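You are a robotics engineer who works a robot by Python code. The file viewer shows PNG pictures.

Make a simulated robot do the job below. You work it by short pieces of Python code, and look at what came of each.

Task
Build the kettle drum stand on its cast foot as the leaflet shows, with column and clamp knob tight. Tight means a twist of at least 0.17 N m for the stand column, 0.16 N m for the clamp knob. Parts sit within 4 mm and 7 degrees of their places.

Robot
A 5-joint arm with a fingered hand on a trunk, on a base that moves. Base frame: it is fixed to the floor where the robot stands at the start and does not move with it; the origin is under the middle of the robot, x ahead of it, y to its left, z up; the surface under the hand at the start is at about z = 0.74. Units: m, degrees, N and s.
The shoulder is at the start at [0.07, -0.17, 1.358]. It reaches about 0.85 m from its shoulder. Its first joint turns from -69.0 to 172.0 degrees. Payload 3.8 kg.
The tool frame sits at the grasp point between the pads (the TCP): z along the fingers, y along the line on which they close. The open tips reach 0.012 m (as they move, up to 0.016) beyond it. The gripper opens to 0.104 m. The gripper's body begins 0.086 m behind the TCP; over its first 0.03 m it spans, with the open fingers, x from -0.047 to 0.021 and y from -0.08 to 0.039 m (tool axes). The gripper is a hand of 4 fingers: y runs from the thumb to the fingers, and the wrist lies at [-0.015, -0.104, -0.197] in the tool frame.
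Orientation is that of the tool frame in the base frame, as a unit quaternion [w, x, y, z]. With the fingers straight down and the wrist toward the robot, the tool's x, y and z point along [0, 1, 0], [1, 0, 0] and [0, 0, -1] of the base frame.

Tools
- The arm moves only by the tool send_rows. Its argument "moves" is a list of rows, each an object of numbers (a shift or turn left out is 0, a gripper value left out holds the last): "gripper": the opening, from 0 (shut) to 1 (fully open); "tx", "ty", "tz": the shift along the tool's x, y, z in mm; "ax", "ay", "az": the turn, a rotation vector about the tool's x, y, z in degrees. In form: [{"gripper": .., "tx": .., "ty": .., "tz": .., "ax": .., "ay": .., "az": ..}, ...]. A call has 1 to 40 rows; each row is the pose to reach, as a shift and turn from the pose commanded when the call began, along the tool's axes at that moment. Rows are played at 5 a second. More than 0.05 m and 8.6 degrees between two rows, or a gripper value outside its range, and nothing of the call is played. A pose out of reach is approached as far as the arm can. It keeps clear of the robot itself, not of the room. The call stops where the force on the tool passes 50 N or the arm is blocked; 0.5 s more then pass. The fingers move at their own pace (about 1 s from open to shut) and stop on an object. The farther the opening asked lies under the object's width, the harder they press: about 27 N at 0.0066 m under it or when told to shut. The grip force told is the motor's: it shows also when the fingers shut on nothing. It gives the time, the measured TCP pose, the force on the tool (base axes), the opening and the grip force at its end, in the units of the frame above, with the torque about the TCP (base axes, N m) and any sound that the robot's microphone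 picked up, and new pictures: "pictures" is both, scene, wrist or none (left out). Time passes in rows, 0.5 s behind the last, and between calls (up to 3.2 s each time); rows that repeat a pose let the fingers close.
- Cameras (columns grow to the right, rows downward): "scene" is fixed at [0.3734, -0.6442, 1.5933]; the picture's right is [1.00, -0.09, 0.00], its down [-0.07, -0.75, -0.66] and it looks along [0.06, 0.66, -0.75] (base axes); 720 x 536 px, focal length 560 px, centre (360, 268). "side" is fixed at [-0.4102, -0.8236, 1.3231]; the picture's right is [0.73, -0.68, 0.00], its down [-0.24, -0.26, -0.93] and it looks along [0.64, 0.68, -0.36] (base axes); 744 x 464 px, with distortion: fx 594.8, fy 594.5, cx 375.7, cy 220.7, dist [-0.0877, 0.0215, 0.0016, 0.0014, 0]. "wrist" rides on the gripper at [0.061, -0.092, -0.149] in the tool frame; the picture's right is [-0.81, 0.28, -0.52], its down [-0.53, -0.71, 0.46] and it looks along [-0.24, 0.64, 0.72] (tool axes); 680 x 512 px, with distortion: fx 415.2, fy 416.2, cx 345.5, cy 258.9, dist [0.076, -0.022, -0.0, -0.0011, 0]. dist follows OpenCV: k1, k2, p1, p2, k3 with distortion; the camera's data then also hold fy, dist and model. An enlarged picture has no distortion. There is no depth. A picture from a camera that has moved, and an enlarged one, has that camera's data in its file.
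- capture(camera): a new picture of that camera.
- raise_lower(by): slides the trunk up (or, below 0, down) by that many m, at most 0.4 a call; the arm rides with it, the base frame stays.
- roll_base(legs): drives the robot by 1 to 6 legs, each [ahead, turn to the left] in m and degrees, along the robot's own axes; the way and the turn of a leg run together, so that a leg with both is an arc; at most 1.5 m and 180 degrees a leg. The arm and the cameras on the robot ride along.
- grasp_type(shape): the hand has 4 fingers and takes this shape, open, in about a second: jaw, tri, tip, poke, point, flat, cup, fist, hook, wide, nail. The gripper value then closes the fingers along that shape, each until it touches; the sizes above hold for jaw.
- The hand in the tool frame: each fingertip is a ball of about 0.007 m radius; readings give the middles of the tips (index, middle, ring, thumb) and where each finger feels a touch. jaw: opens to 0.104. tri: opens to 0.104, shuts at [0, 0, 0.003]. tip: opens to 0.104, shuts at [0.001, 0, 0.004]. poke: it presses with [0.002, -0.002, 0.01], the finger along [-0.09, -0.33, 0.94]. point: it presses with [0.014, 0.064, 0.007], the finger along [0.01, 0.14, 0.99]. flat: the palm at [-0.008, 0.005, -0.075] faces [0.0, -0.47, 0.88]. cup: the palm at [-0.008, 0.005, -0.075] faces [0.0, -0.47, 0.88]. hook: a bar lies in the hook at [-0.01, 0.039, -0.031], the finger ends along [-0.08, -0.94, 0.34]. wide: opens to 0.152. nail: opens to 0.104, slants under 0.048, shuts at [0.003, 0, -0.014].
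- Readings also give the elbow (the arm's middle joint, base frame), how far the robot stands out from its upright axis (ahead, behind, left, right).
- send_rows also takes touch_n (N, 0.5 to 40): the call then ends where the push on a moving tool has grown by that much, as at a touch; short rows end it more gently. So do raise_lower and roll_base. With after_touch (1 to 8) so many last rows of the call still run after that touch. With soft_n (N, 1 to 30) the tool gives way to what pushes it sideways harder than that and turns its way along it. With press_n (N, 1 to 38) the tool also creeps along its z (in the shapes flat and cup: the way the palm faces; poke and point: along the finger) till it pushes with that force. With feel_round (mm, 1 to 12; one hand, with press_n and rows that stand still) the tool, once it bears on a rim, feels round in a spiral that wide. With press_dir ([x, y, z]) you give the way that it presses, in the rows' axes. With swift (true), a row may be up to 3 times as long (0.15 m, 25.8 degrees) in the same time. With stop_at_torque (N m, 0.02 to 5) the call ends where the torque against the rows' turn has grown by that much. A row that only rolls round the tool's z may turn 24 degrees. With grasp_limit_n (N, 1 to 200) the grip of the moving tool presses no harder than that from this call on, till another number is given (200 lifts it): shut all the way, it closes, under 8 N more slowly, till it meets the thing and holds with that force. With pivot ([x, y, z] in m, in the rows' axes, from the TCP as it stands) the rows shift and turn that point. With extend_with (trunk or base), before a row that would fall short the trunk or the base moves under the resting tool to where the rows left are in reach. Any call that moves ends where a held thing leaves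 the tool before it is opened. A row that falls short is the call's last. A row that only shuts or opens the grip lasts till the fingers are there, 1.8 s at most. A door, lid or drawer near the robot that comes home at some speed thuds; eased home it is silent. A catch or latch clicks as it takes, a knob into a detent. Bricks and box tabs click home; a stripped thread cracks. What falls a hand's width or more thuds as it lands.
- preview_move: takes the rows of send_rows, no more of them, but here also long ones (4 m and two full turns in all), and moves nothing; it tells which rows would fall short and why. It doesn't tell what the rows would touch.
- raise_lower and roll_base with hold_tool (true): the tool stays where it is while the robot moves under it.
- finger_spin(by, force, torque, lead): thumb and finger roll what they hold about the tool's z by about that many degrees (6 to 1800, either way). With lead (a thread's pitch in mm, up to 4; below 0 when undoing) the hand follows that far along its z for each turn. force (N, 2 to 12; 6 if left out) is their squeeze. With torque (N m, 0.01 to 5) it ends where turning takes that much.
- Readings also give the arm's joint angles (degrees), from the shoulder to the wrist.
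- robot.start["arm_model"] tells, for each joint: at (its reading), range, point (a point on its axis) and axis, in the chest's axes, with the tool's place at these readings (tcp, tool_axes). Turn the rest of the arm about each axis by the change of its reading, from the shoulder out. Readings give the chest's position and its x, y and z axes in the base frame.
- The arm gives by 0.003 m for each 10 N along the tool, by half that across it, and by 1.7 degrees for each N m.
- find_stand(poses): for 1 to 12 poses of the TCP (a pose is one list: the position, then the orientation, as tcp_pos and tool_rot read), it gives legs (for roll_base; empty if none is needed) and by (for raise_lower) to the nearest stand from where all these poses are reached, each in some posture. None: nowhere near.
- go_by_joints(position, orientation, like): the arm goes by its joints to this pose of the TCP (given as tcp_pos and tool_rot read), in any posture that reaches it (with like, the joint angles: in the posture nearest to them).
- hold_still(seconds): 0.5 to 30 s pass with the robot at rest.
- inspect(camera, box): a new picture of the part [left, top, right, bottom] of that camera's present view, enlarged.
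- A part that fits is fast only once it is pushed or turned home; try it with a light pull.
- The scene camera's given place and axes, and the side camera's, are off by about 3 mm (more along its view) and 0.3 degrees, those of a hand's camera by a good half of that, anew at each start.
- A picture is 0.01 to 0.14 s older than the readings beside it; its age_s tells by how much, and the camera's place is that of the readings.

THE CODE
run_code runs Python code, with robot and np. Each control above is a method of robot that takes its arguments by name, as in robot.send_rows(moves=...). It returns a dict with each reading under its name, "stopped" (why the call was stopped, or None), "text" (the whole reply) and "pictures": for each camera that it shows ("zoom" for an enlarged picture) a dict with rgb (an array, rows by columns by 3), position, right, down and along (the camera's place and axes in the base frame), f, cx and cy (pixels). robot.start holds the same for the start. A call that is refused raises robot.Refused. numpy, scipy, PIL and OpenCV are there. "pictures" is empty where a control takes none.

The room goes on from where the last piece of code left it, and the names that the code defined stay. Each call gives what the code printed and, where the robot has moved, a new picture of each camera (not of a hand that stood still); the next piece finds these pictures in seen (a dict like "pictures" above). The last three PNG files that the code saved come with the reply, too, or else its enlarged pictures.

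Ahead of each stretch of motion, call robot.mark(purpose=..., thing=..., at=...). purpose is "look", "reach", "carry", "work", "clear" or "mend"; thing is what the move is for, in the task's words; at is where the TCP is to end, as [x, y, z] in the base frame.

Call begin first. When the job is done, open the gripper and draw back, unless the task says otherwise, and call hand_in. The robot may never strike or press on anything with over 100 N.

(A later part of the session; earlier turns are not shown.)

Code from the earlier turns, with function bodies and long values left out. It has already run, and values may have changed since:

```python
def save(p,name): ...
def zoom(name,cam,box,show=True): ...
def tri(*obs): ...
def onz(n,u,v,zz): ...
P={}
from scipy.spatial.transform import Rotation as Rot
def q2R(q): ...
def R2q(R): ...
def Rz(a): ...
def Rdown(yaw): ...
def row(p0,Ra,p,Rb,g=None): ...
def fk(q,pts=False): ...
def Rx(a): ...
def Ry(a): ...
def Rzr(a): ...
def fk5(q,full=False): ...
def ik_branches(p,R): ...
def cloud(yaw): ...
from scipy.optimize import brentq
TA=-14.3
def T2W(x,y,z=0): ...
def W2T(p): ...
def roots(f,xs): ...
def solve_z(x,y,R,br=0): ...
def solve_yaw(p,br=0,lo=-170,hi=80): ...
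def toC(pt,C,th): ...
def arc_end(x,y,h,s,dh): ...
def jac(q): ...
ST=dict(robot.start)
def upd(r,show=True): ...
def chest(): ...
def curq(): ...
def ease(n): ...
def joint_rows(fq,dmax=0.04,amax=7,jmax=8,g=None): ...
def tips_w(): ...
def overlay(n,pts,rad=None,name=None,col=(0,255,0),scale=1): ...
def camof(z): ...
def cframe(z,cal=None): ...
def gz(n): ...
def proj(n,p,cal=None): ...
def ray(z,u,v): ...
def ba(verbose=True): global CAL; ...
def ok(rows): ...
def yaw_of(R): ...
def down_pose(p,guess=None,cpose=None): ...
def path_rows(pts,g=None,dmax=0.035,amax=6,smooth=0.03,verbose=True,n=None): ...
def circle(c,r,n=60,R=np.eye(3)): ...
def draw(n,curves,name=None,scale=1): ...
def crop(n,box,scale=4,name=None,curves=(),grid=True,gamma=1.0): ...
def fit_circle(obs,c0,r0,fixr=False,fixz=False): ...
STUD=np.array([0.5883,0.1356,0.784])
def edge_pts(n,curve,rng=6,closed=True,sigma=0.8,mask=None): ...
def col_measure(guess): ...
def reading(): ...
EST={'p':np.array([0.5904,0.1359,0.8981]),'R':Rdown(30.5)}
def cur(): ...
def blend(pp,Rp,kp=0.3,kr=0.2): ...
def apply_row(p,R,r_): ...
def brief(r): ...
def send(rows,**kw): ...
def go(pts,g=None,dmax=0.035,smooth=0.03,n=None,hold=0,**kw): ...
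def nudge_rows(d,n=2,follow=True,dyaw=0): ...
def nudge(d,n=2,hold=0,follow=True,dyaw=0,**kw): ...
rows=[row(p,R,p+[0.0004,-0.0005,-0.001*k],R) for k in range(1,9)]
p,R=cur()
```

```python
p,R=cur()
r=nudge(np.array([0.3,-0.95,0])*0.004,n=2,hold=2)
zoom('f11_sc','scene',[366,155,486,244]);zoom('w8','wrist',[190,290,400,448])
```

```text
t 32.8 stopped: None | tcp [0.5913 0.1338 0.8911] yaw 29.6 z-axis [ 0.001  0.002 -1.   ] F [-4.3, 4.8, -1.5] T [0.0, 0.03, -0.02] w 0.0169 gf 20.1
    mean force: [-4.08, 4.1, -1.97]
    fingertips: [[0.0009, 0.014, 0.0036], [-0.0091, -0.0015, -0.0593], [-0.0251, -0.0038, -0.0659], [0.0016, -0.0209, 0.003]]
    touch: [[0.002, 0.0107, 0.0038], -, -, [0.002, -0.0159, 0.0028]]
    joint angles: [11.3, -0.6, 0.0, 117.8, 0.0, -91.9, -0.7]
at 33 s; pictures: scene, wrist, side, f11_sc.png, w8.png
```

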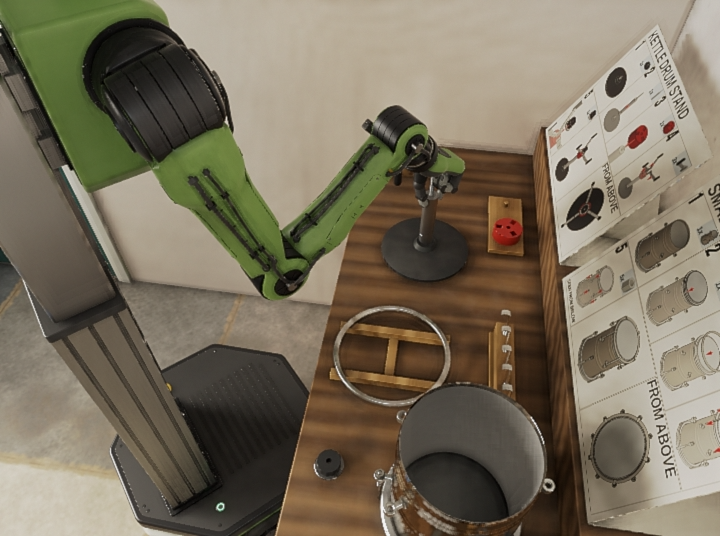

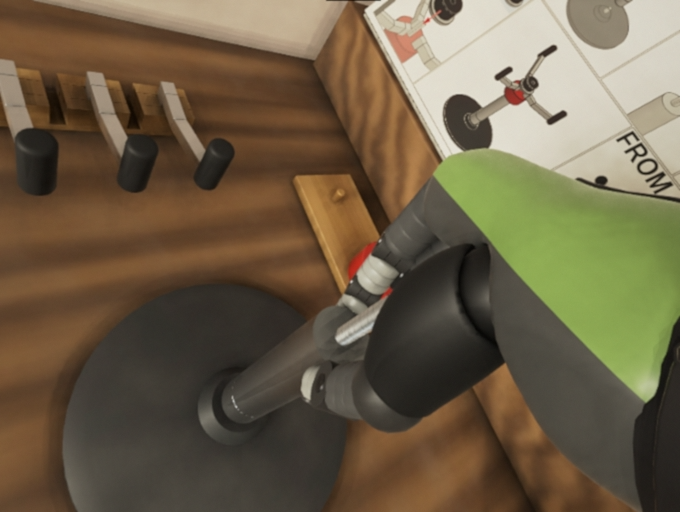

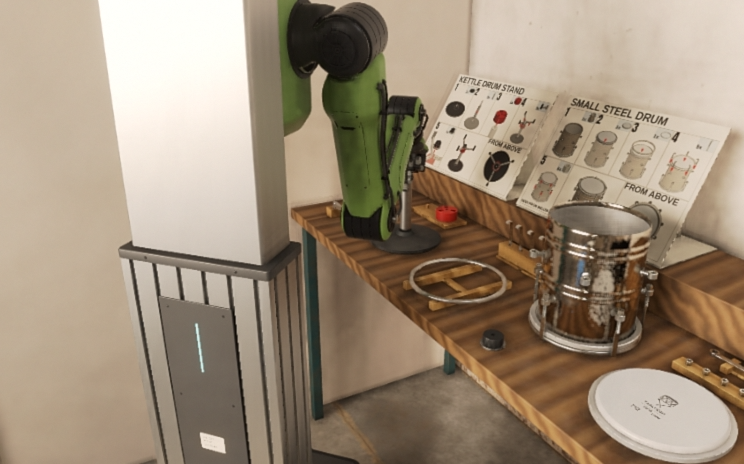

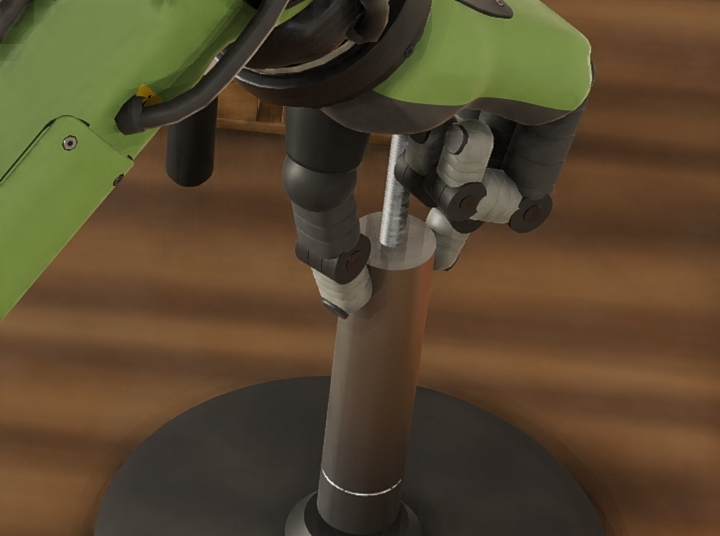

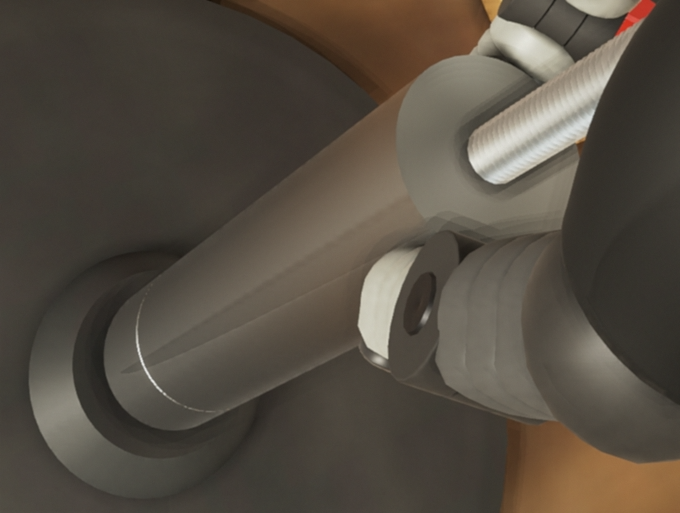

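```python
r=nudge([-0.001,0.0008,0],n=1)
r=brief(robot.finger_spin(by=360,force=7,torque=0.1,lead=1.5))
blend(cur()[0]-[0,0,0.0015],cur()[1])
c=col_measure([0.5883,0.1356,0.7755])
```

```text
t 33.4 stopped: None | tcp [0.591  0.1337 0.8912] yaw 29.8 z-axis [ 0.002  0.003 -1.   ] F [-1.5, 3.7, -2.8] T [0.01, 0.0, -0.06] w 0.0172 gf 19.8
    fingertips: [[0.0012, 0.0148, 0.0039], [-0.0091, -0.0015, -0.0593], [-0.0251, -0.0038, -0.0659], [0.0016, -0.0211, 0.0029]]
    touch: [[0.0007, 0.0116, 0.0048], -, -, [0.0011, -0.0162, 0.0029]]
    joint angles: [11.3, -0.7, 0.0, 117.8, 0.0, -92.0, -1.0]
t 53.9 stopped: None | tcp [0.5913 0.1313 0.888 ] yaw 30.0 z-axis [ 0.003  0.001 -1.   ] F [-0.5, -0.4, -0.1] T [0.02, 0.01, -0.01] w 0.0247 gf 0.1
    fingertips: [[0.0091, 0.0187, 0.0041], [-0.0092, -0.0038, -0.0508], [-0.0245, -0.0046, -0.0585], [-0.0055, -0.0225, 0.0036]]
    joint angles: [11.1, -0.7, 0.0, 117.8, 0.0, -91.8, -1.1]
    fingers rolled: 362.0
    strokes: 10
fit [0.5884 0.1358 0.7746 0.014 ] rms mm 0.22
fit [0.5882 0.1357 0.7748 0.014 ] rms mm 0.11
fit [0.5882 0.1357 0.7748 0.014 ] rms mm 0.12
column end - stud (mm) [-0.071   0.1395 -9.228 ]
at 54 s; pictures: scene, wrist, side, m.png
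```

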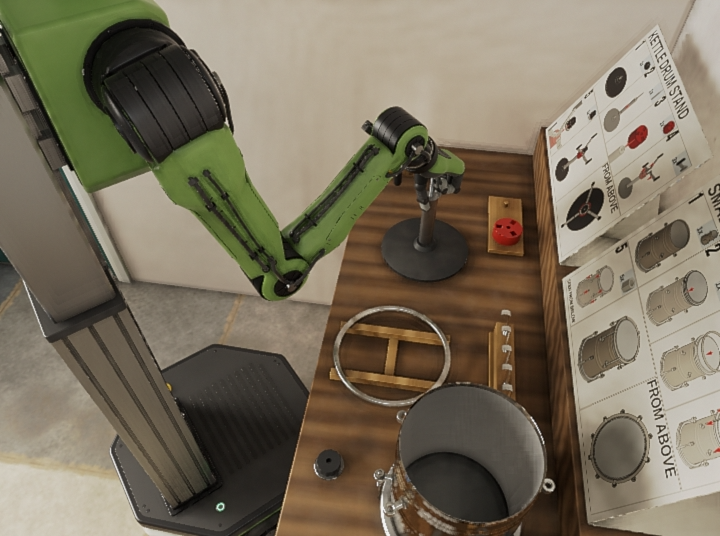

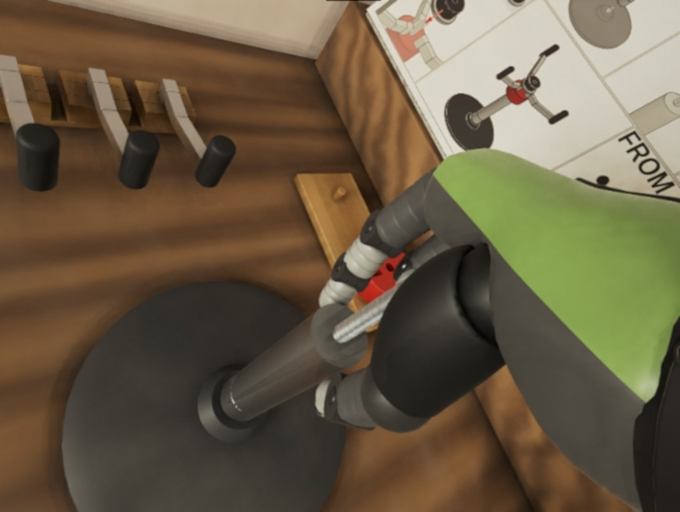

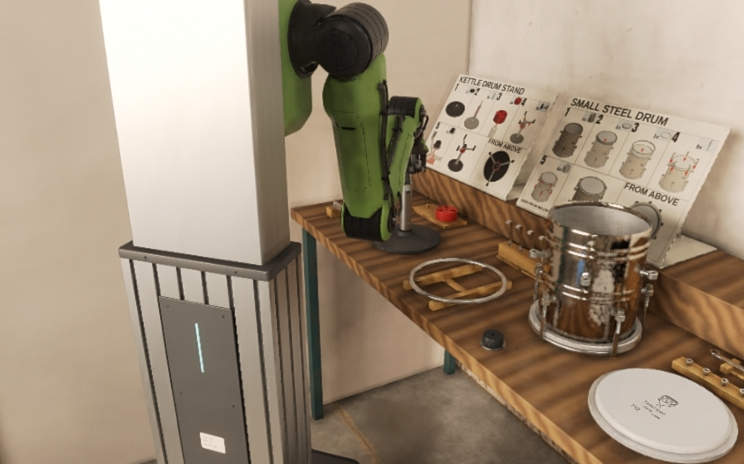

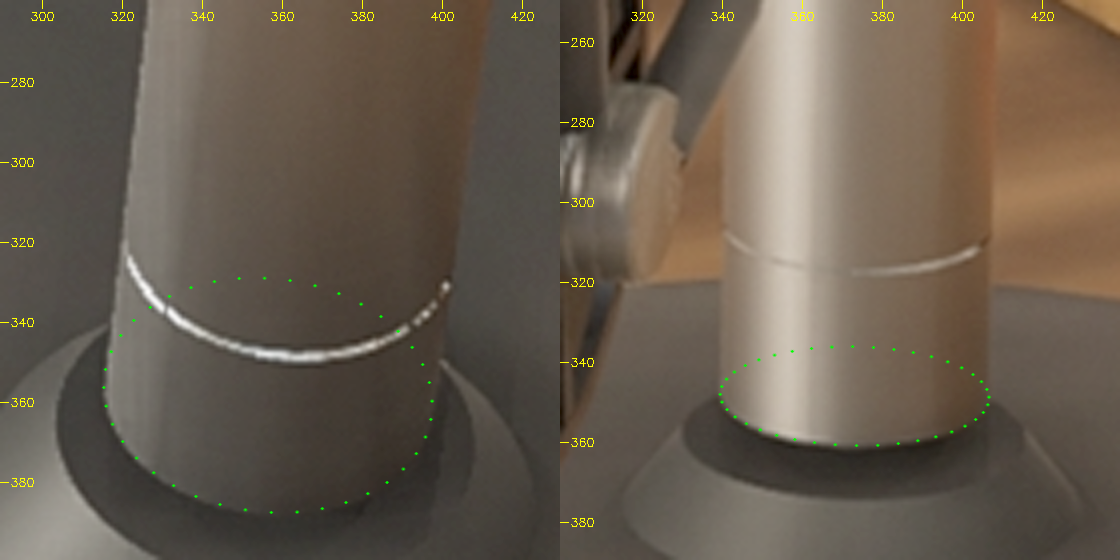

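```python
r=brief(robot.finger_spin(by=1050,force=8,torque=0.22,lead=2.0))
pp,Rp=cur();pp[2]=reading()[0][2];blend(pp,Rp)
c=col_measure([0.5883,0.1356,0.7708])
```

```text
t 115.5 stopped: None | tcp [0.5907 0.1318 0.8846] yaw 30.0 z-axis [ 0.003  0.001 -1.   ] F [0.2, 0.0, 1.0] T [0.01, -0.01, 0.01] w 0.0294 gf 0.1
    mean force: [-1.04, -1.7, -0.04]
    fingertips: [[-0.0005, 0.0213, 0.0036], [-0.0073, -0.0038, -0.0507], [-0.0255, -0.0063, -0.0595], [-0.0008, -0.0237, 0.0037]]
    joint angles: [10.6, -0.7, 0.0, 117.2, 0.0, -90.7, -1.1]
    fingers rolled: 991.0
    strokes: 30
fit [0.5882 0.1355 0.7708 0.014 ] rms mm 0.07
fit [0.5882 0.1354 0.7709 0.014 ] rms mm 0.15
fit [0.5881 0.1354 0.771  0.014 ] rms mm 0.2
column end - stud (mm) [ -0.1929  -0.2012 -13.0149]
at 116 s; pictures: scene, wrist, side, m.png
```

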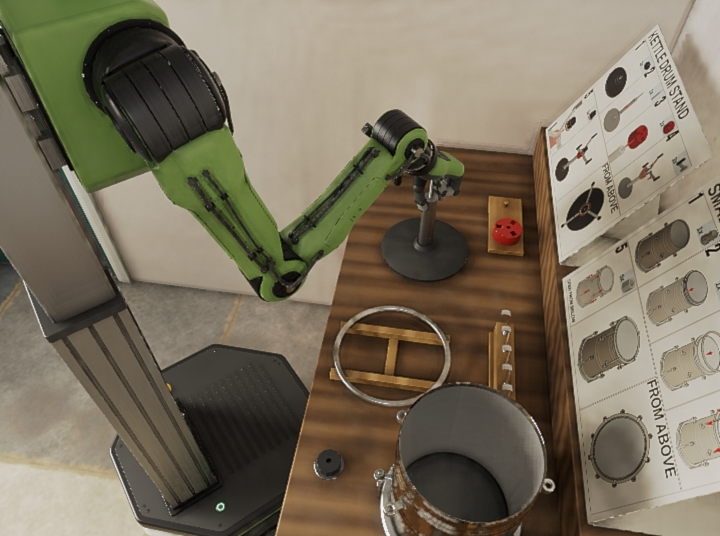

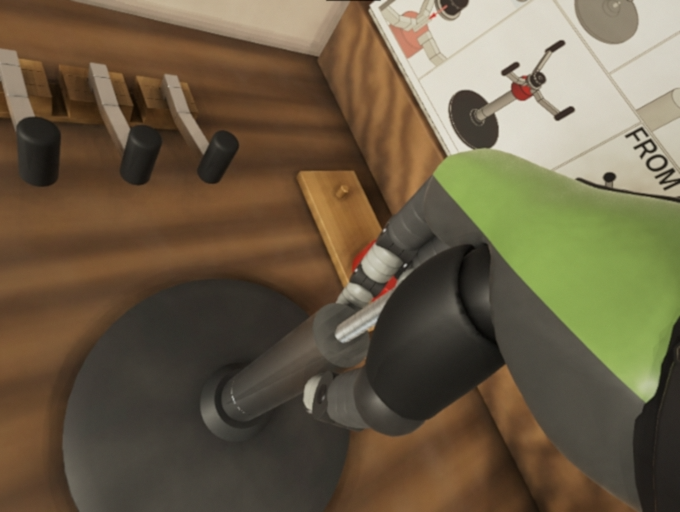

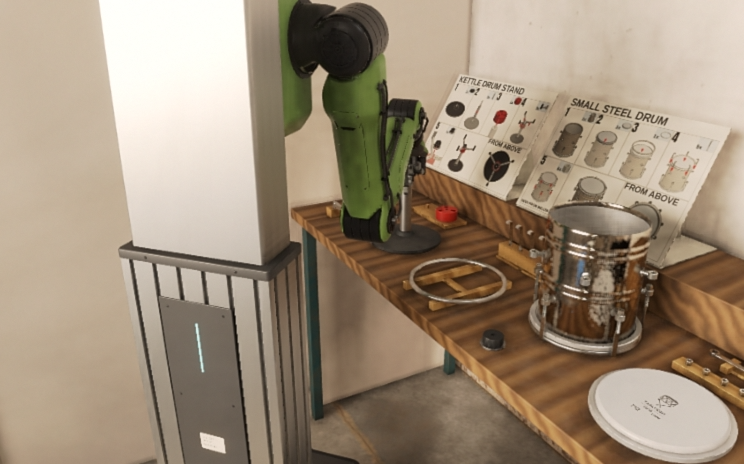

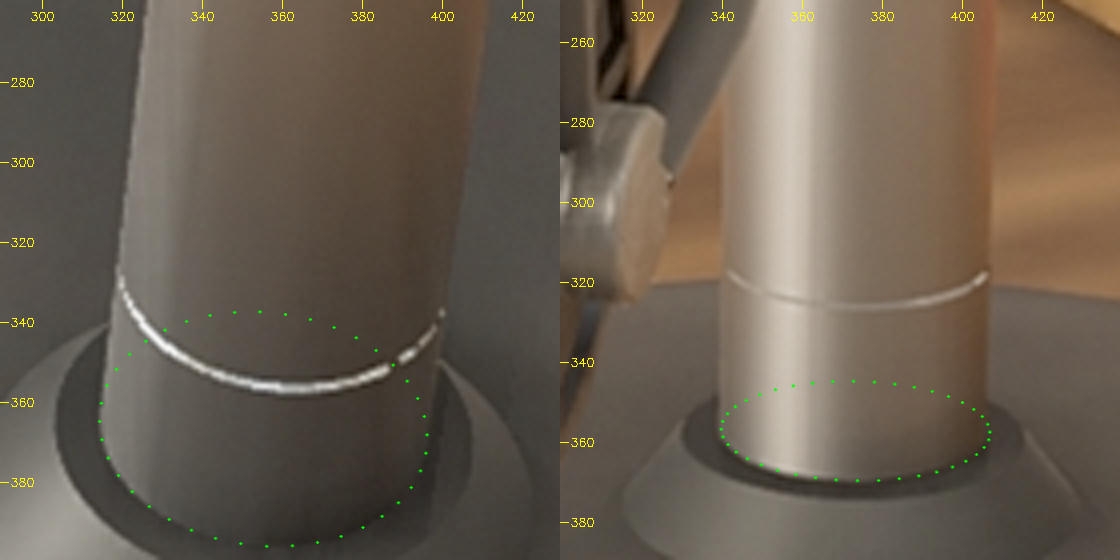

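```python
r=robot.finger_spin(by=400,force=10,torque=0.22,lead=1.5)
print(r['text']);upd(r,False)
pp,Rp=cur();pp[2]=reading()[0][2];blend(pp,Rp)
c=col_measure([0.5883,0.1356,0.7705])
```

```text
time: 132.8
tcp_pos: [0.5897, 0.1307, 0.8826]
tool_rot: [0.001, 0.502, 0.865, 0.0]
contact_force: [0.9, -0.8, -0.7]
mean force: [1.29, -0.32, 0.08]
wrist_torque: [-0.02, -0.01, 0.0]
grip_width: 0.0187
gripper_force: 9.9
shape: tip
fingertips: [[0.0003, 0.0158, 0.0042], [-0.0078, -0.0023, -0.0591], [-0.0248, -0.0043, -0.0654], [-0.0004, -0.0194, 0.0031]]
touch: [[0.0014, 0.0124, 0.0037], -, -, [0.0015, -0.0146, 0.0028]]
joint angles: [10.3, -0.6, 0.0, 117.3, 0.0, -90.5, -1.1]
elbow: [0.2928, -0.0487, 0.9293]
trunk travel left (down, up): [-0.711, 0.229]
robot x, y, heading: [0.0717, 0.0195, 28.5]
stands out: [0.55, 0.272, 0.309, 0.309]
chest position: [0.0732, 0.0187, 1.2583]
chest axes: [[0.876, 0.4823, -0.0002], [-0.4823, 0.876, 0.0003], [0.0003, -0.0002, 1.0]]
fingers rolled: 94.0
strokes: 4
stopped: the wrist has no room to roll
fit [0.5882 0.1354 0.7707 0.014 ] rms mm 0.14
fit [0.5882 0.1354 0.7707 0.014 ] rms mm 0.13
fit [0.5882 0.1354 0.7708 0.014 ] rms mm 0.13
column end - stud (mm) [ -0.1173  -0.1985 -13.249 ]
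at 133 s; pictures: scene, wrist, side, m.png
```

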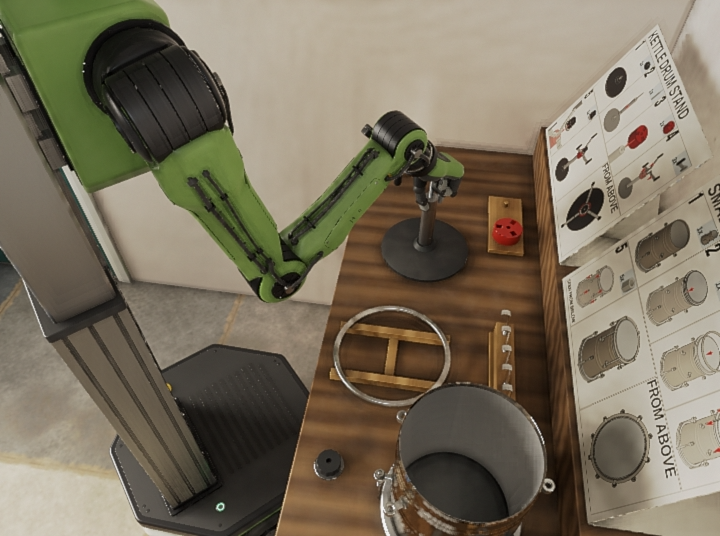

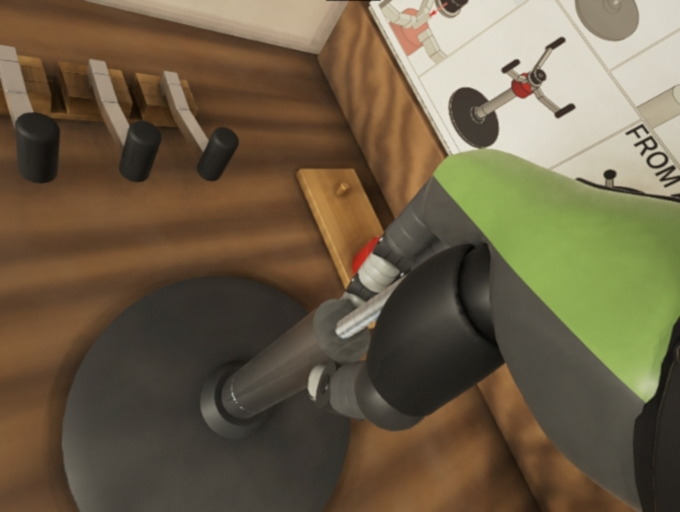

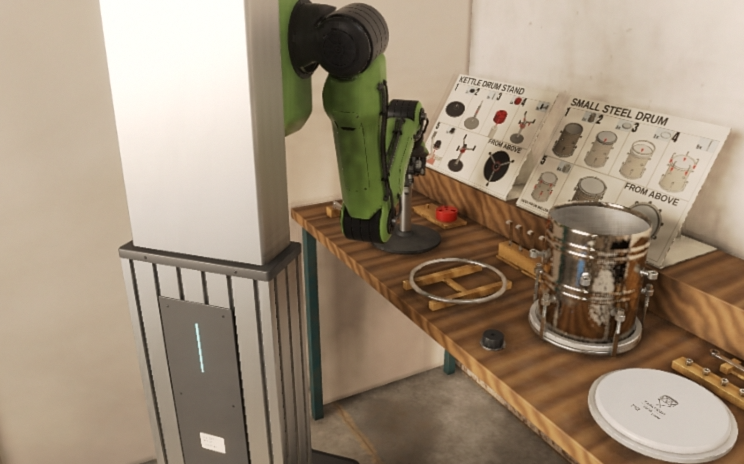

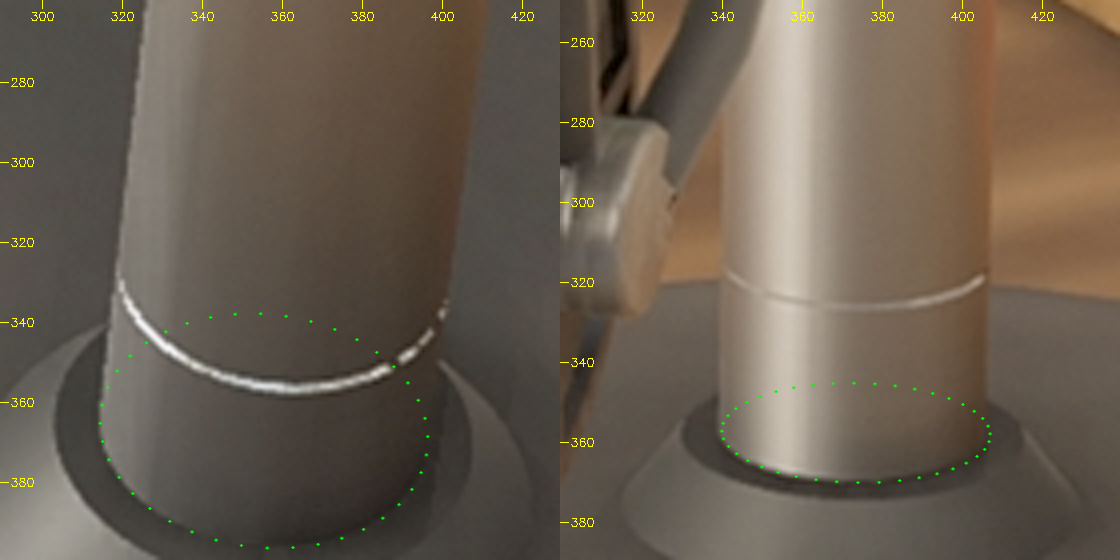

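```python
def mis_of(p,R):
    cp,cR=chest(); b=ik_branches(cR.T@(p-cp),cR.T@R); return b[0][1],b[0][0]
def twist_pose(p,R,piv,th,m0):
    c=p+R@piv
    def pose(ph):
        Rn=Rz(-th)@R@Ry(np.radians(ph)); return c-Rn@piv,Rn
    ph=brentq(lambda ph:mis_of(*pose(ph))[0]-m0,-50,50)
    return (*pose(ph),ph)
p,R=cur();print(p,yaw_of(R),R[:,2],reading()[0])
m0=mis_of(p,R)[0];print('mis',m0)
piv=np.array([0.001,-0.0012,0.0035])
rows=[]
for th in range(2,32,2):
    pn,Rn,ph=twist_pose(p,R,piv,th,m0);rows.append(row(p,R,pn,Rn))
    if th%6==0: print(th,round(ph,1),mis_of(pn,Rn)[1].round(1))
print(robot.preview_move(moves=rows)['text'])
print(robot.preview_move(moves=[{'az':a} for a in (2,4,6,8)])['text'])
```

```text
[0.5904 0.1318 0.8826] 29.850400060475245 [ 0.0011  0.0012 -1.    ] [0.5897 0.1307 0.8826]
mis 0.21183145850174062
6 3.9 [  9.9   0.1 117.6 -90.2   6.4]
12 7.8 [  9.1   0.7 118.1 -89.4  13.8]
18 12.1 [  7.8   1.3 118.9 -88.   21.4]
24 16.8 [  6.1   1.8 119.8 -85.8  29.2]
30 22.1 [  3.8   2.4 120.9 -82.4  37.3]
every row is in reach
fingertips at the last pose, as now bent (base frame): [[0.606, 0.13, 0.878], [0.587, 0.099, 0.933], [0.585, 0.081, 0.932], [0.571, 0.13, 0.879]]
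would fall short: row 2, 3, 4 (row 2: the arm can't take that pose from this posture; short by 0.002 m and 3.0 degrees; no clear posture reaches the last pose from here; with extend_with the robot looks for a place from which the rows are in reach)
fingertips at the last pose, as now bent (base frame): [[0.605, 0.136, 0.878], [0.591, 0.122, 0.941], [0.595, 0.106, 0.947], [0.572, 0.123, 0.879]]
at 133 s; pictures: scene, wrist, side
```

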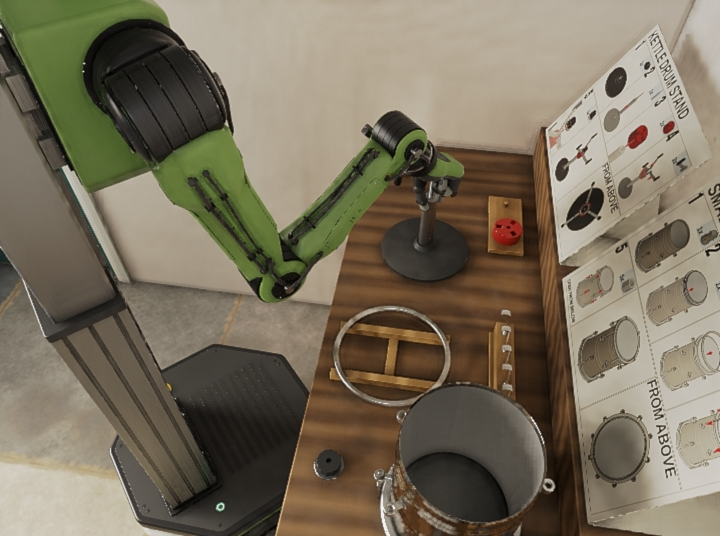

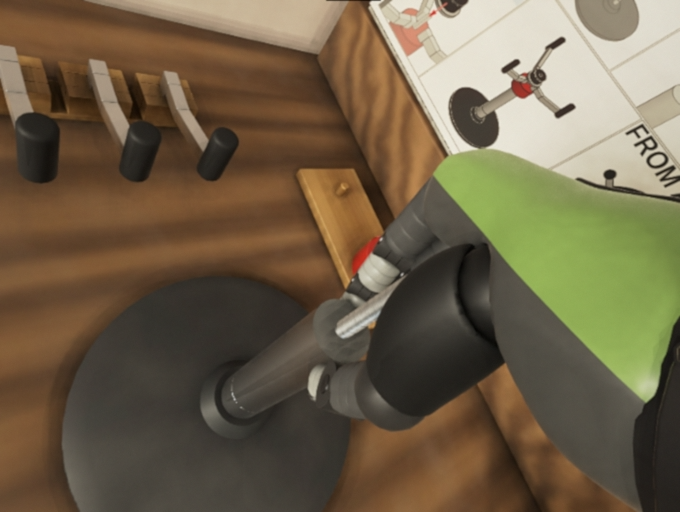

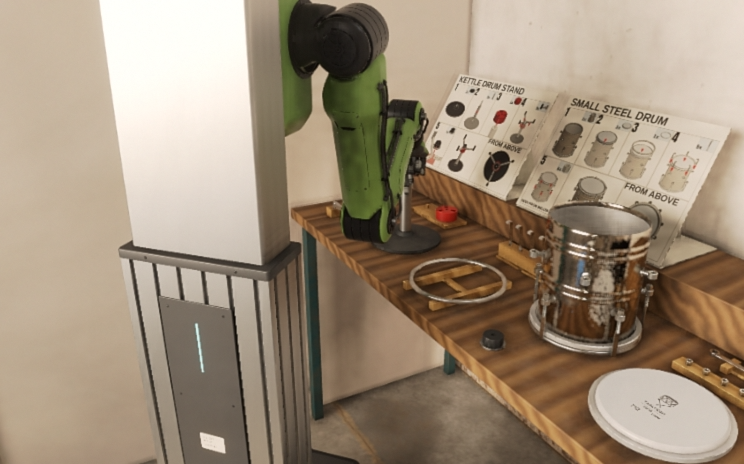

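```python
TW={'p':p.copy(),'R':R.copy(),'m0':m0,'piv':piv,'th':0.}
def twist_to(th,step=1.5,**kw):
    p,R=TW.get('pc',TW['p']),TW.get('Rc',TW['R'])
    n=max(1,int(round(abs(th-TW['th'])/step)));rows=[]
    for t in np.linspace(TW['th'],th,n+1)[1:]:
        pn,Rn,ph=twist_pose(TW['p'],TW['R'],TW['piv'],t,TW['m0']);rows.append(row(p,R,pn,Rn))
    r=send(rows,**kw);TW.update(th=th,pc=pn,Rc=Rn)
    return r
def axis_torque(r,axis_xy):
    p,_=cur();F=np.array(r['contact_force']);T=np.array(r['wrist_torque']);d=p[:2]-axis_xy
    return T[2]+d[0]*F[1]-d[1]*F[0]
robot.mark(purpose='work',thing='stand column',at=p.tolist())
r=brief(robot.send_rows(moves=[{'gripper':0.0}],grasp_limit_n=200))
for th in (6,10,14):
    r=twist_to(th);tq=axis_torque(r,STUD[:2]);print('twist',th,'torque',round(tq,3))
    if tq>0.23 or r['stopped'] or np.linalg.norm(r['contact_force'])>12: break
```

```text
t 133.5 stopped: None | tcp [0.5897 0.1308 0.8824] yaw 29.7 z-axis [ 0.002 -0.001 -1.   ] F [1.5, -2.4, -0.2] T [0.02, 0.02, 0.02] w 0.0169 gf 27.5
    mean force: [1.82, -1.6, -0.02]
    fingertips: [[-0.0001, 0.015, 0.0041], [-0.0084, -0.0025, -0.0577], [-0.0248, -0.0043, -0.0654], [-0.001, -0.0182, 0.0032]]
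    touch: [[0.0018, 0.0119, 0.004], -, -, [0.0, -0.0137, 0.0037]]
    joint angles: [10.3, -0.5, 0.0, 117.3, 0.0, -90.4, -1.1]
t 134.8 stopped: None | tcp [0.5894 0.1309 0.8824] yaw 24.0 z-axis [-0.023  0.06  -0.998] F [0.0, 1.2, -0.1] T [0.02, -0.05, 0.1] w 0.0156 gf 27.5
    fingertips: [[-0.0001, 0.015, 0.0041], [-0.0086, -0.0025, -0.0592], [-0.0255, -0.0041, -0.0661], [-0.0031, -0.0181, 0.0021]]
    touch: [[-0.0004, 0.0122, 0.004], -, -, [-0.0013, -0.0141, 0.0027]]
    joint angles: [9.7, -0.1, 0.0, 117.7, 0.0, -90.1, 6.1]
twist 6 torque 0.102
t 136.1 stopped: None | tcp [0.5894 0.1307 0.8824] yaw 20.2 z-axis [-0.033  0.106 -0.994] F [-1.3, 0.4, 0.6] T [0.02, -0.01, 0.2] w 0.0155 gf 27.0
    fingertips: [[-0.0001, 0.015, 0.0041], [-0.0086, -0.0025, -0.0592], [-0.0255, -0.0041, -0.0661], [-0.0038, -0.0187, 0.002]]
    touch: [[-0.0005, 0.0112, 0.0035], -, -, [-0.0017, -0.0139, 0.0025]]
    joint angles: [9.2, 0.3, 0.0, 118.0, 0.0, -89.4, 10.8]
twist 10 torque 0.195
t 137.0 stopped: None | tcp [0.5907 0.131  0.8821] yaw 16.3 z-axis [-0.044  0.148 -0.988] F [2.1, -0.6, 0.0] T [-0.05, -0.05, 0.24] w 0.0154 gf 26.8
    fingertips: [[-0.0001, 0.015, 0.0041], [-0.0086, -0.0025, -0.0592], [-0.0255, -0.0041, -0.0661], [-0.0038, -0.0176, 0.0024]]
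    touch: [[0.0004, 0.0114, 0.0043], -, -, [-0.0015, -0.0136, 0.0031]]
    joint angles: [8.7, 0.7, 0.0, 118.4, 0.0, -89.2, 15.7]
twist 14 torque 0.249
at 137 s; pictures: scene, wrist, side
```

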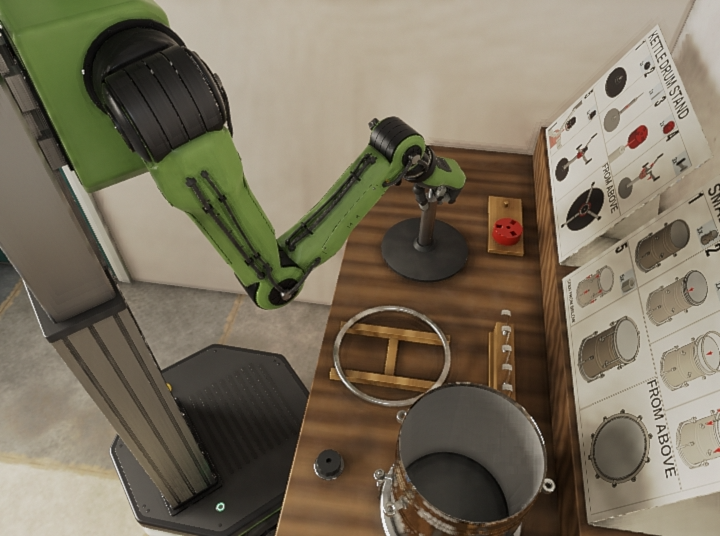

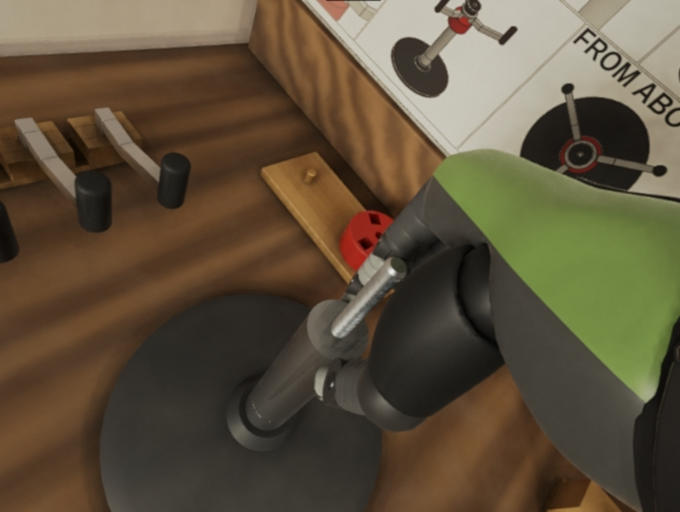

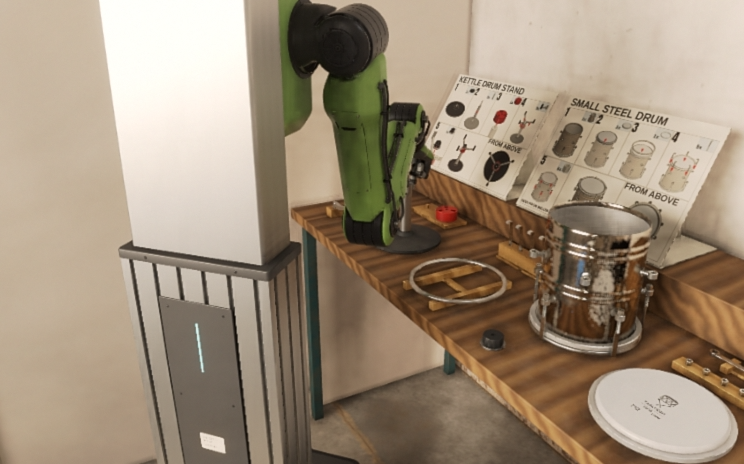

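```python
r=robot.hold_still(seconds=0.5);upd(r,False);print(r['wrist_torque'],r['contact_force'],axis_torque(r,STUD[:2]))
zoom('w9_arms','wrist',[0,90,200,241]);zoom('hub_sc','scene',[448,185,568,274]);zoom('hub_sd','side',[385,175,509,252])
```

```text
[-0.05, -0.03, 0.24] [1.5, -1.4, 0.6] 0.24466174728516665
at 137 s; pictures: scene, wrist, side, w9_arms.png, hub_sc.png, hub_sd.png
```

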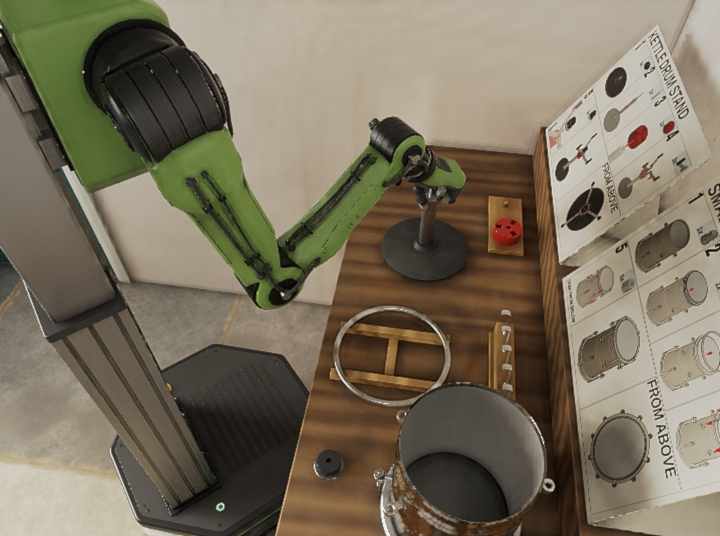

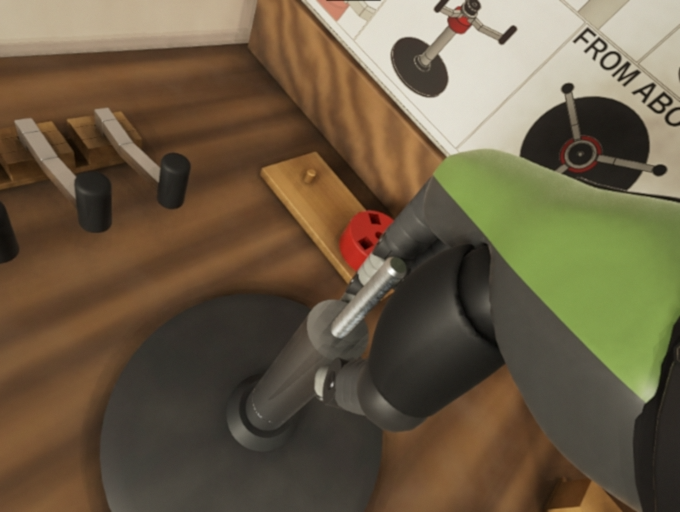

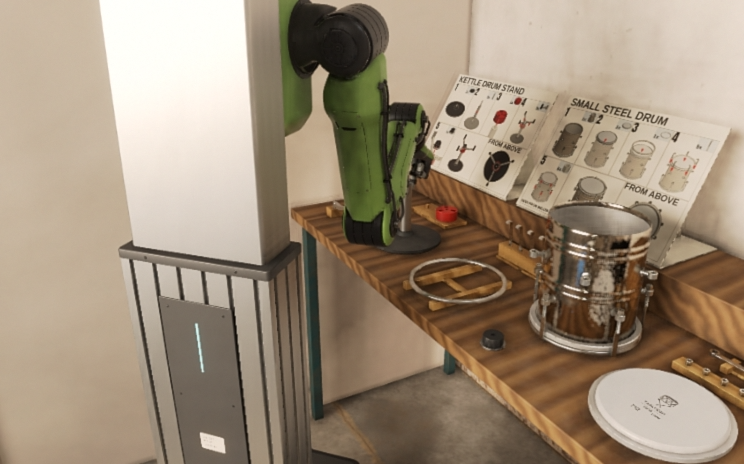

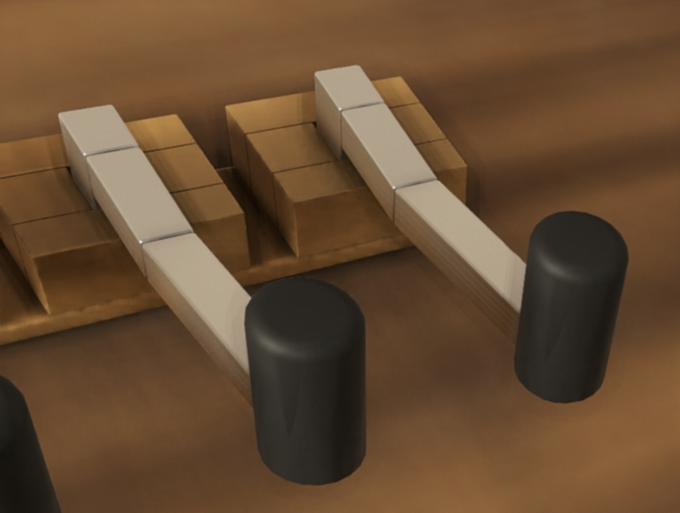

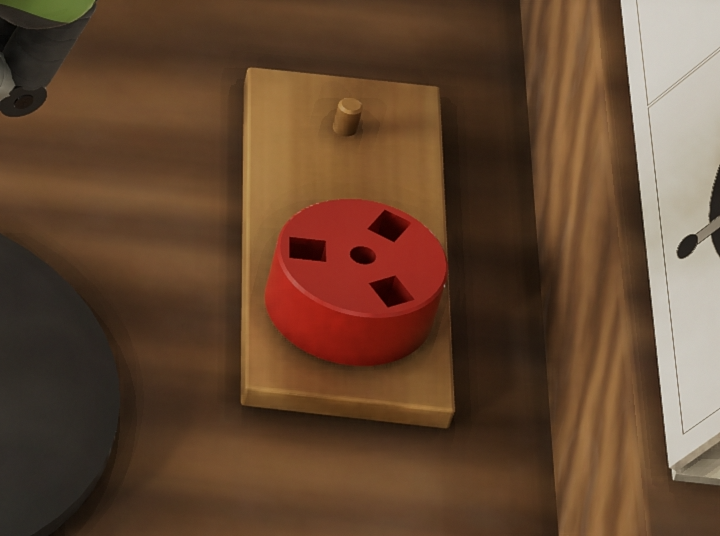

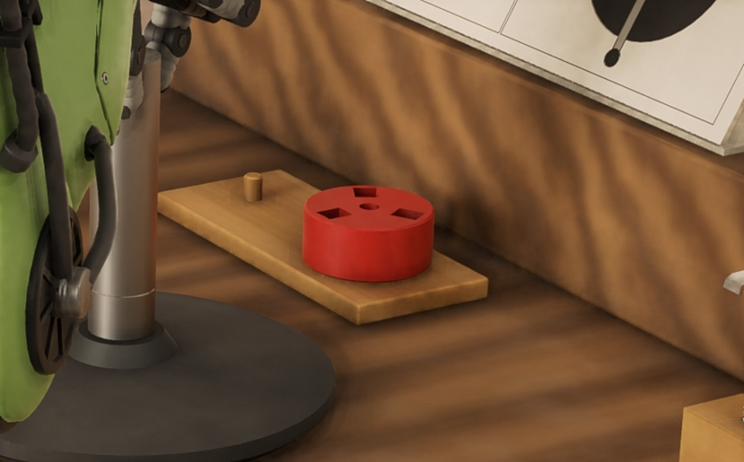

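```python
H=P['hub_top'];print(H)
cor={'A':[(290,237),(326,240.5),(324,262),(288.5,258)],'B':[(386,209.5),(410,224),(393,242),(369,227)],'C':[(391,276),(413.5,298),(392,308),(369,284)]}
corw={'A':[(276,215),(317.5,211.5),(333.5,249),(289,250.5)],'B':[(364.5,145.5),(402,160),(397,195),(358.5,180)],'C':[(417.5,250.5),(453.5,282),(432,304),(396,270.5)]}
for nm,cc,cen in (('hub_sc',cor,(363,255)),('w1_hub',corw,(370.5,226))):
    c0=onz(nm,*cen,H[2])
    for k,v in cc.items():
        Q=np.array([onz(nm,*u,H[2]) for u in v])-c0;m=Q.mean(0);ang=np.degrees(np.arctan2(m[1],m[0]))
        L=(Rz(-ang)@Q.T).T*1000
        print(nm,k,'angle',ang.round(1),'r',(np.linalg.norm(m)*1000).round(1),L[:,:2].round(1).tolist())
print('hub outer',fit_circle({'hub_sc':[(277,252),(363,317),(447.5,264),(300,298),(420,303)],'hub_sd':[(304,208),(434.5,208),(369,231)]},H,0.031))
print('hub bottom',fit_circle({'hub_sc':[(265.5,297),(355,364),(290,345),(410,347)],'hub_sd':[(302.5,258),(432,260),(367,282)],'w1_hub':[(228,262),(352,374),(270,343),(410,357)]},H-[0,0,0.026],0.031))
print('center hole',[ (onz('hub_sc',u,255,H[2])*1000).round(1) for u in (350,376)])
print('riser foot',[W2T(onz('hub_sc',u,v,0.739)) for u,v in [(520,5),(556,530)]],[W2T(onz('hub_sd',u,v,0.739)) for u,v in [(172,92),(740,388)]])
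print('riser top corner',W2T(tri(('f3_sc',424,314),('f3_sd',247,369))[0]))
print('hub',W2T(H))
for k in ['a1','a2','a3','a1backL','a1backR','a2backL','a2backR','a3backL','a3backR']: print(k,W2T(P[k]))
```

```text
[0.7674 0.153  0.7752]
hub_sc A angle 165.9 r 19.3 [[25.1, -5.4], [12.6, -5.4], [13.5, 5.5], [25.8, 5.3]]
hub_sc B angle 45.3 r 19.0 [[25.5, 4.9], [24.2, -5.2], [12.4, -5.0], [13.8, 5.3]]
hub_sc C angle -75.4 r 19.1 [[12.5, 3.8], [24.6, 5.5], [26.2, -3.9], [13.3, -5.4]]
w1_hub A angle 165.3 r 19.0 [[24.8, -5.4], [13.2, -5.5], [13.0, 5.8], [25.2, 5.1]]
w1_hub B angle 45.0 r 19.3 [[25.2, 5.4], [25.4, -5.2], [13.3, -5.5], [13.2, 5.3]]
w1_hub C angle -74.8 r 18.9 [[12.6, 4.9], [24.8, 5.4], [25.3, -5.2], [12.9, -5.2]]
fit [0.7662 0.1523 0.7751 0.0295] rms mm 0.66
hub outer [0.7662 0.1523 0.7751 0.0295]
fit [0.7656 0.152  0.7509 0.0286] rms mm 0.49
hub bottom [0.7656 0.152  0.7509 0.0286]
center hole [array([763.1, 153.6, 775.2]), array([772.1, 152.7, 775.2])]
riser foot [array([0.7784, 0.5273, 0.739 ]), array([0.7753, 0.2518, 0.739 ])] [array([0.7782, 0.6182, 0.739 ]), array([0.7715, 0.158 , 0.739 ])]
riser top corner [0.7796 0.6376 0.8278]
hub [0.7058 0.3378 0.7752]
a1 [0.4615 0.4348 0.823 ]
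a2 [0.5114 0.4352 0.8227]
a3 [0.5611 0.4354 0.8224]
a1backL [0.4575 0.533  0.7804]
a1backR [0.4673 0.5345 0.7797]
a2backL [0.5072 0.5331 0.7797]
a2backR [0.5171 0.5331 0.7801]
a3backL [0.5573 0.5336 0.7792]
a3backR [0.5672 0.5328 0.7801]
at 137 s; pictures: none, as the robot has not moved
```

```python
cp,cR=chest();CT=W2T(cp);print(CT,np.degrees(np.arctan2(cR[1,0],cR[0,0]))-TA)
for C in [CT[:2],CT[:2]+[0,0.05]]:
  for th in [90,95,100,105]:
    print('C',C,'th',th,[ (nm,solve_z(*toC(pt,C,th)[:2],Rdown(-th))) for nm,pt in [('a1',(0.462,0.508)),('a2',(0.512,0.508)),('a3',(0.562,0.508))]])
SX=W2T(STUD);print(SX)
for th in [60,65,70,75,80]:
    for hy in [25,15,5,-5]:
        a=np.radians(hy-90);pt=SX[:2]+0.039*np.array([np.cos(a),np.sin(a)])
        c=toC(pt,CT,th);print('ins th',th,'hand yaw',hy,c[:2].round(3),solve_z(c[0],c[1],Rdown(hy-th)))
# arm geometry
for nm,pts in dict(a2=[(59,113),(111,105),(86,155),(137,147),(141,243),(192,233)],a3=[(314.5,72),(359,65),(339,110),(383,102.5),(394,189),(437,179.5)]).items():
    print(nm,[W2T(onz('w9_arms',u,v,0.780)).round(4)[:2] for u,v in pts])
```

```text
[0.0657 0.0356 1.2586] 43.130876208835346
C [0.0657 0.0356] th 90 [('a1', []), ('a2', []), ('a3', [(-0.361, array([  19.,   39.,   92., -107.,   78.]))])]
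C [0.0657 0.0356] th 95 [('a1', []), ('a2', [(-0.415, array([  10.,   38.,   95., -105.,   88.]))]), ('a3', [(-0.483, array([  9.,  38.,  78., -88.,  88.]))])]
C [0.0657 0.0356] th 100 [('a1', [(-0.441, array([   3.,   37.,   98., -107.,   96.]))]), ('a2', [(-0.512, array([  3.,  37.,  81., -89.,  96.]))]), ('a3', [(-0.556, array([  6.,  37.,  64., -75.,  94.]))])]
C [0.0657 0.0356] th 105 [('a1', [(-0.529, array([ -2.,  36.,  85., -92., 103.]))]), ('a2', [(-0.578, array([  0.,  36.,  68., -77., 102.]))]), ('a3', [(-0.609, array([  6.,  37.,  49., -63.,  98.]))])]
C [0.0657 0.0856] th 90 [('a1', []), ('a2', [(-0.38, array([   8.,   37.,  107., -113.,   85.]))]), ('a3', [(-0.463, array([  5.,  37.,  90., -94.,  87.]))])]
C [0.0657 0.0856] th 95 [('a1', []), ('a2', [(-0.482, array([ -2.,  37.,  95., -97.,  95.]))]), ('a3', [(-0.538, array([  0.,  37.,  78., -81.,  94.]))])]
C [0.0657 0.0856] th 100 [('a1', [(-0.49, array([  -7.,   36.,  100., -101.,  102.]))]), ('a2', [(-0.551, array([ -6.,  36.,  83., -84., 102.]))]), ('a3', [(-0.594, array([ -2.,  36.,  66., -70.,  99.]))])]
C [0.0657 0.0856] th 105 [('a1', [(-0.557, array([-11.,  36.,  89., -89., 109.]))]), ('a2', [(-0.606, array([ -8.,  36.,  71., -74., 107.]))]), ('a3', [(-0.639, array([ -2.,  36.,  52., -60., 103.]))])]
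[0.5366 0.2767 0.784 ]
ins th 60 hand yaw 25 [ 0.422 -0.319] [(-0.452, array([ -9.,  26., 118., -80.,  46.]))]
ins th 60 hand yaw 15 [ 0.417 -0.315] [(-0.352, array([  -0.,   28.,  131., -106.,   51.]))]
ins th 60 hand yaw 5 [ 0.412 -0.31 ] []
ins th 60 hand yaw -5 [ 0.409 -0.304] []
ins th 65 hand yaw 25 [ 0.392 -0.355] [(-0.487, array([-15.,  31., 114., -73.,  55.]))]
ins th 65 hand yaw 15 [ 0.388 -0.35 ] [(-0.419, array([-12.,  33., 125., -92.,  63.]))]
ins th 65 hand yaw 5 [ 0.384 -0.344] [(-0.348, array([  -3.,   34.,  133., -113.,   67.]))]
ins th 65 hand yaw -5 [ 0.381 -0.338] []
ins th 70 hand yaw 25 [ 0.36  -0.388] [(-0.508, array([-21.,  36., 111., -68.,  65.]))]
ins th 70 hand yaw 15 [ 0.356 -0.382] [(-0.46, array([-20.,  38., 120., -84.,  73.]))]
ins th 70 hand yaw 5 [ 0.352 -0.376] [(-0.418, array([ -15.,   38.,  127., -100.,   79.]))]
ins th 70 hand yaw -5 [ 0.35 -0.37] []
ins th 75 hand yaw 25 [ 0.325 -0.417] [(-0.52, array([-28.,  41., 110., -64.,  76.]))]
ins th 75 hand yaw 15 [ 0.321 -0.412] [(-0.489, array([-27.,  42., 117., -78.,  83.]))]
ins th 75 hand yaw 5 [ 0.318 -0.406] [(-0.463, array([-23.,  41., 121., -91.,  89.]))]
ins th 75 hand yaw -5 [ 0.316 -0.399] [(-0.438, array([ -19.,   39.,  124., -103.,   94.]))]
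ins th 80 hand yaw 25 [ 0.287 -0.444] [(-0.522, array([-35.,  47., 110., -62.,  88.]))]
ins th 80 hand yaw 15 [ 0.284 -0.438] [(-0.509, array([-33.,  46., 114., -73.,  93.]))]
ins th 80 hand yaw 5 [ 0.281 -0.432] [(-0.497, array([-30.,  43., 116., -84.,  98.]))]
ins th 80 hand yaw -5 [ 0.28  -0.425] [(-0.486, array([-26.,  41., 118., -94., 103.]))]
a2 [array([0.5083, 0.5323]), array([0.5176, 0.5322]), array([0.5081, 0.52  ]), array([0.5172, 0.5197]), array([0.5075, 0.4949]), array([0.5166, 0.4946])]
a3 [array([0.5581, 0.5322]), array([0.5679, 0.5322]), array([0.5575, 0.5199]), array([0.5671, 0.5198]), array([0.5569, 0.4947]), array([0.5665, 0.4947])]
at 137 s; pictures: none, as the robot has not moved
```

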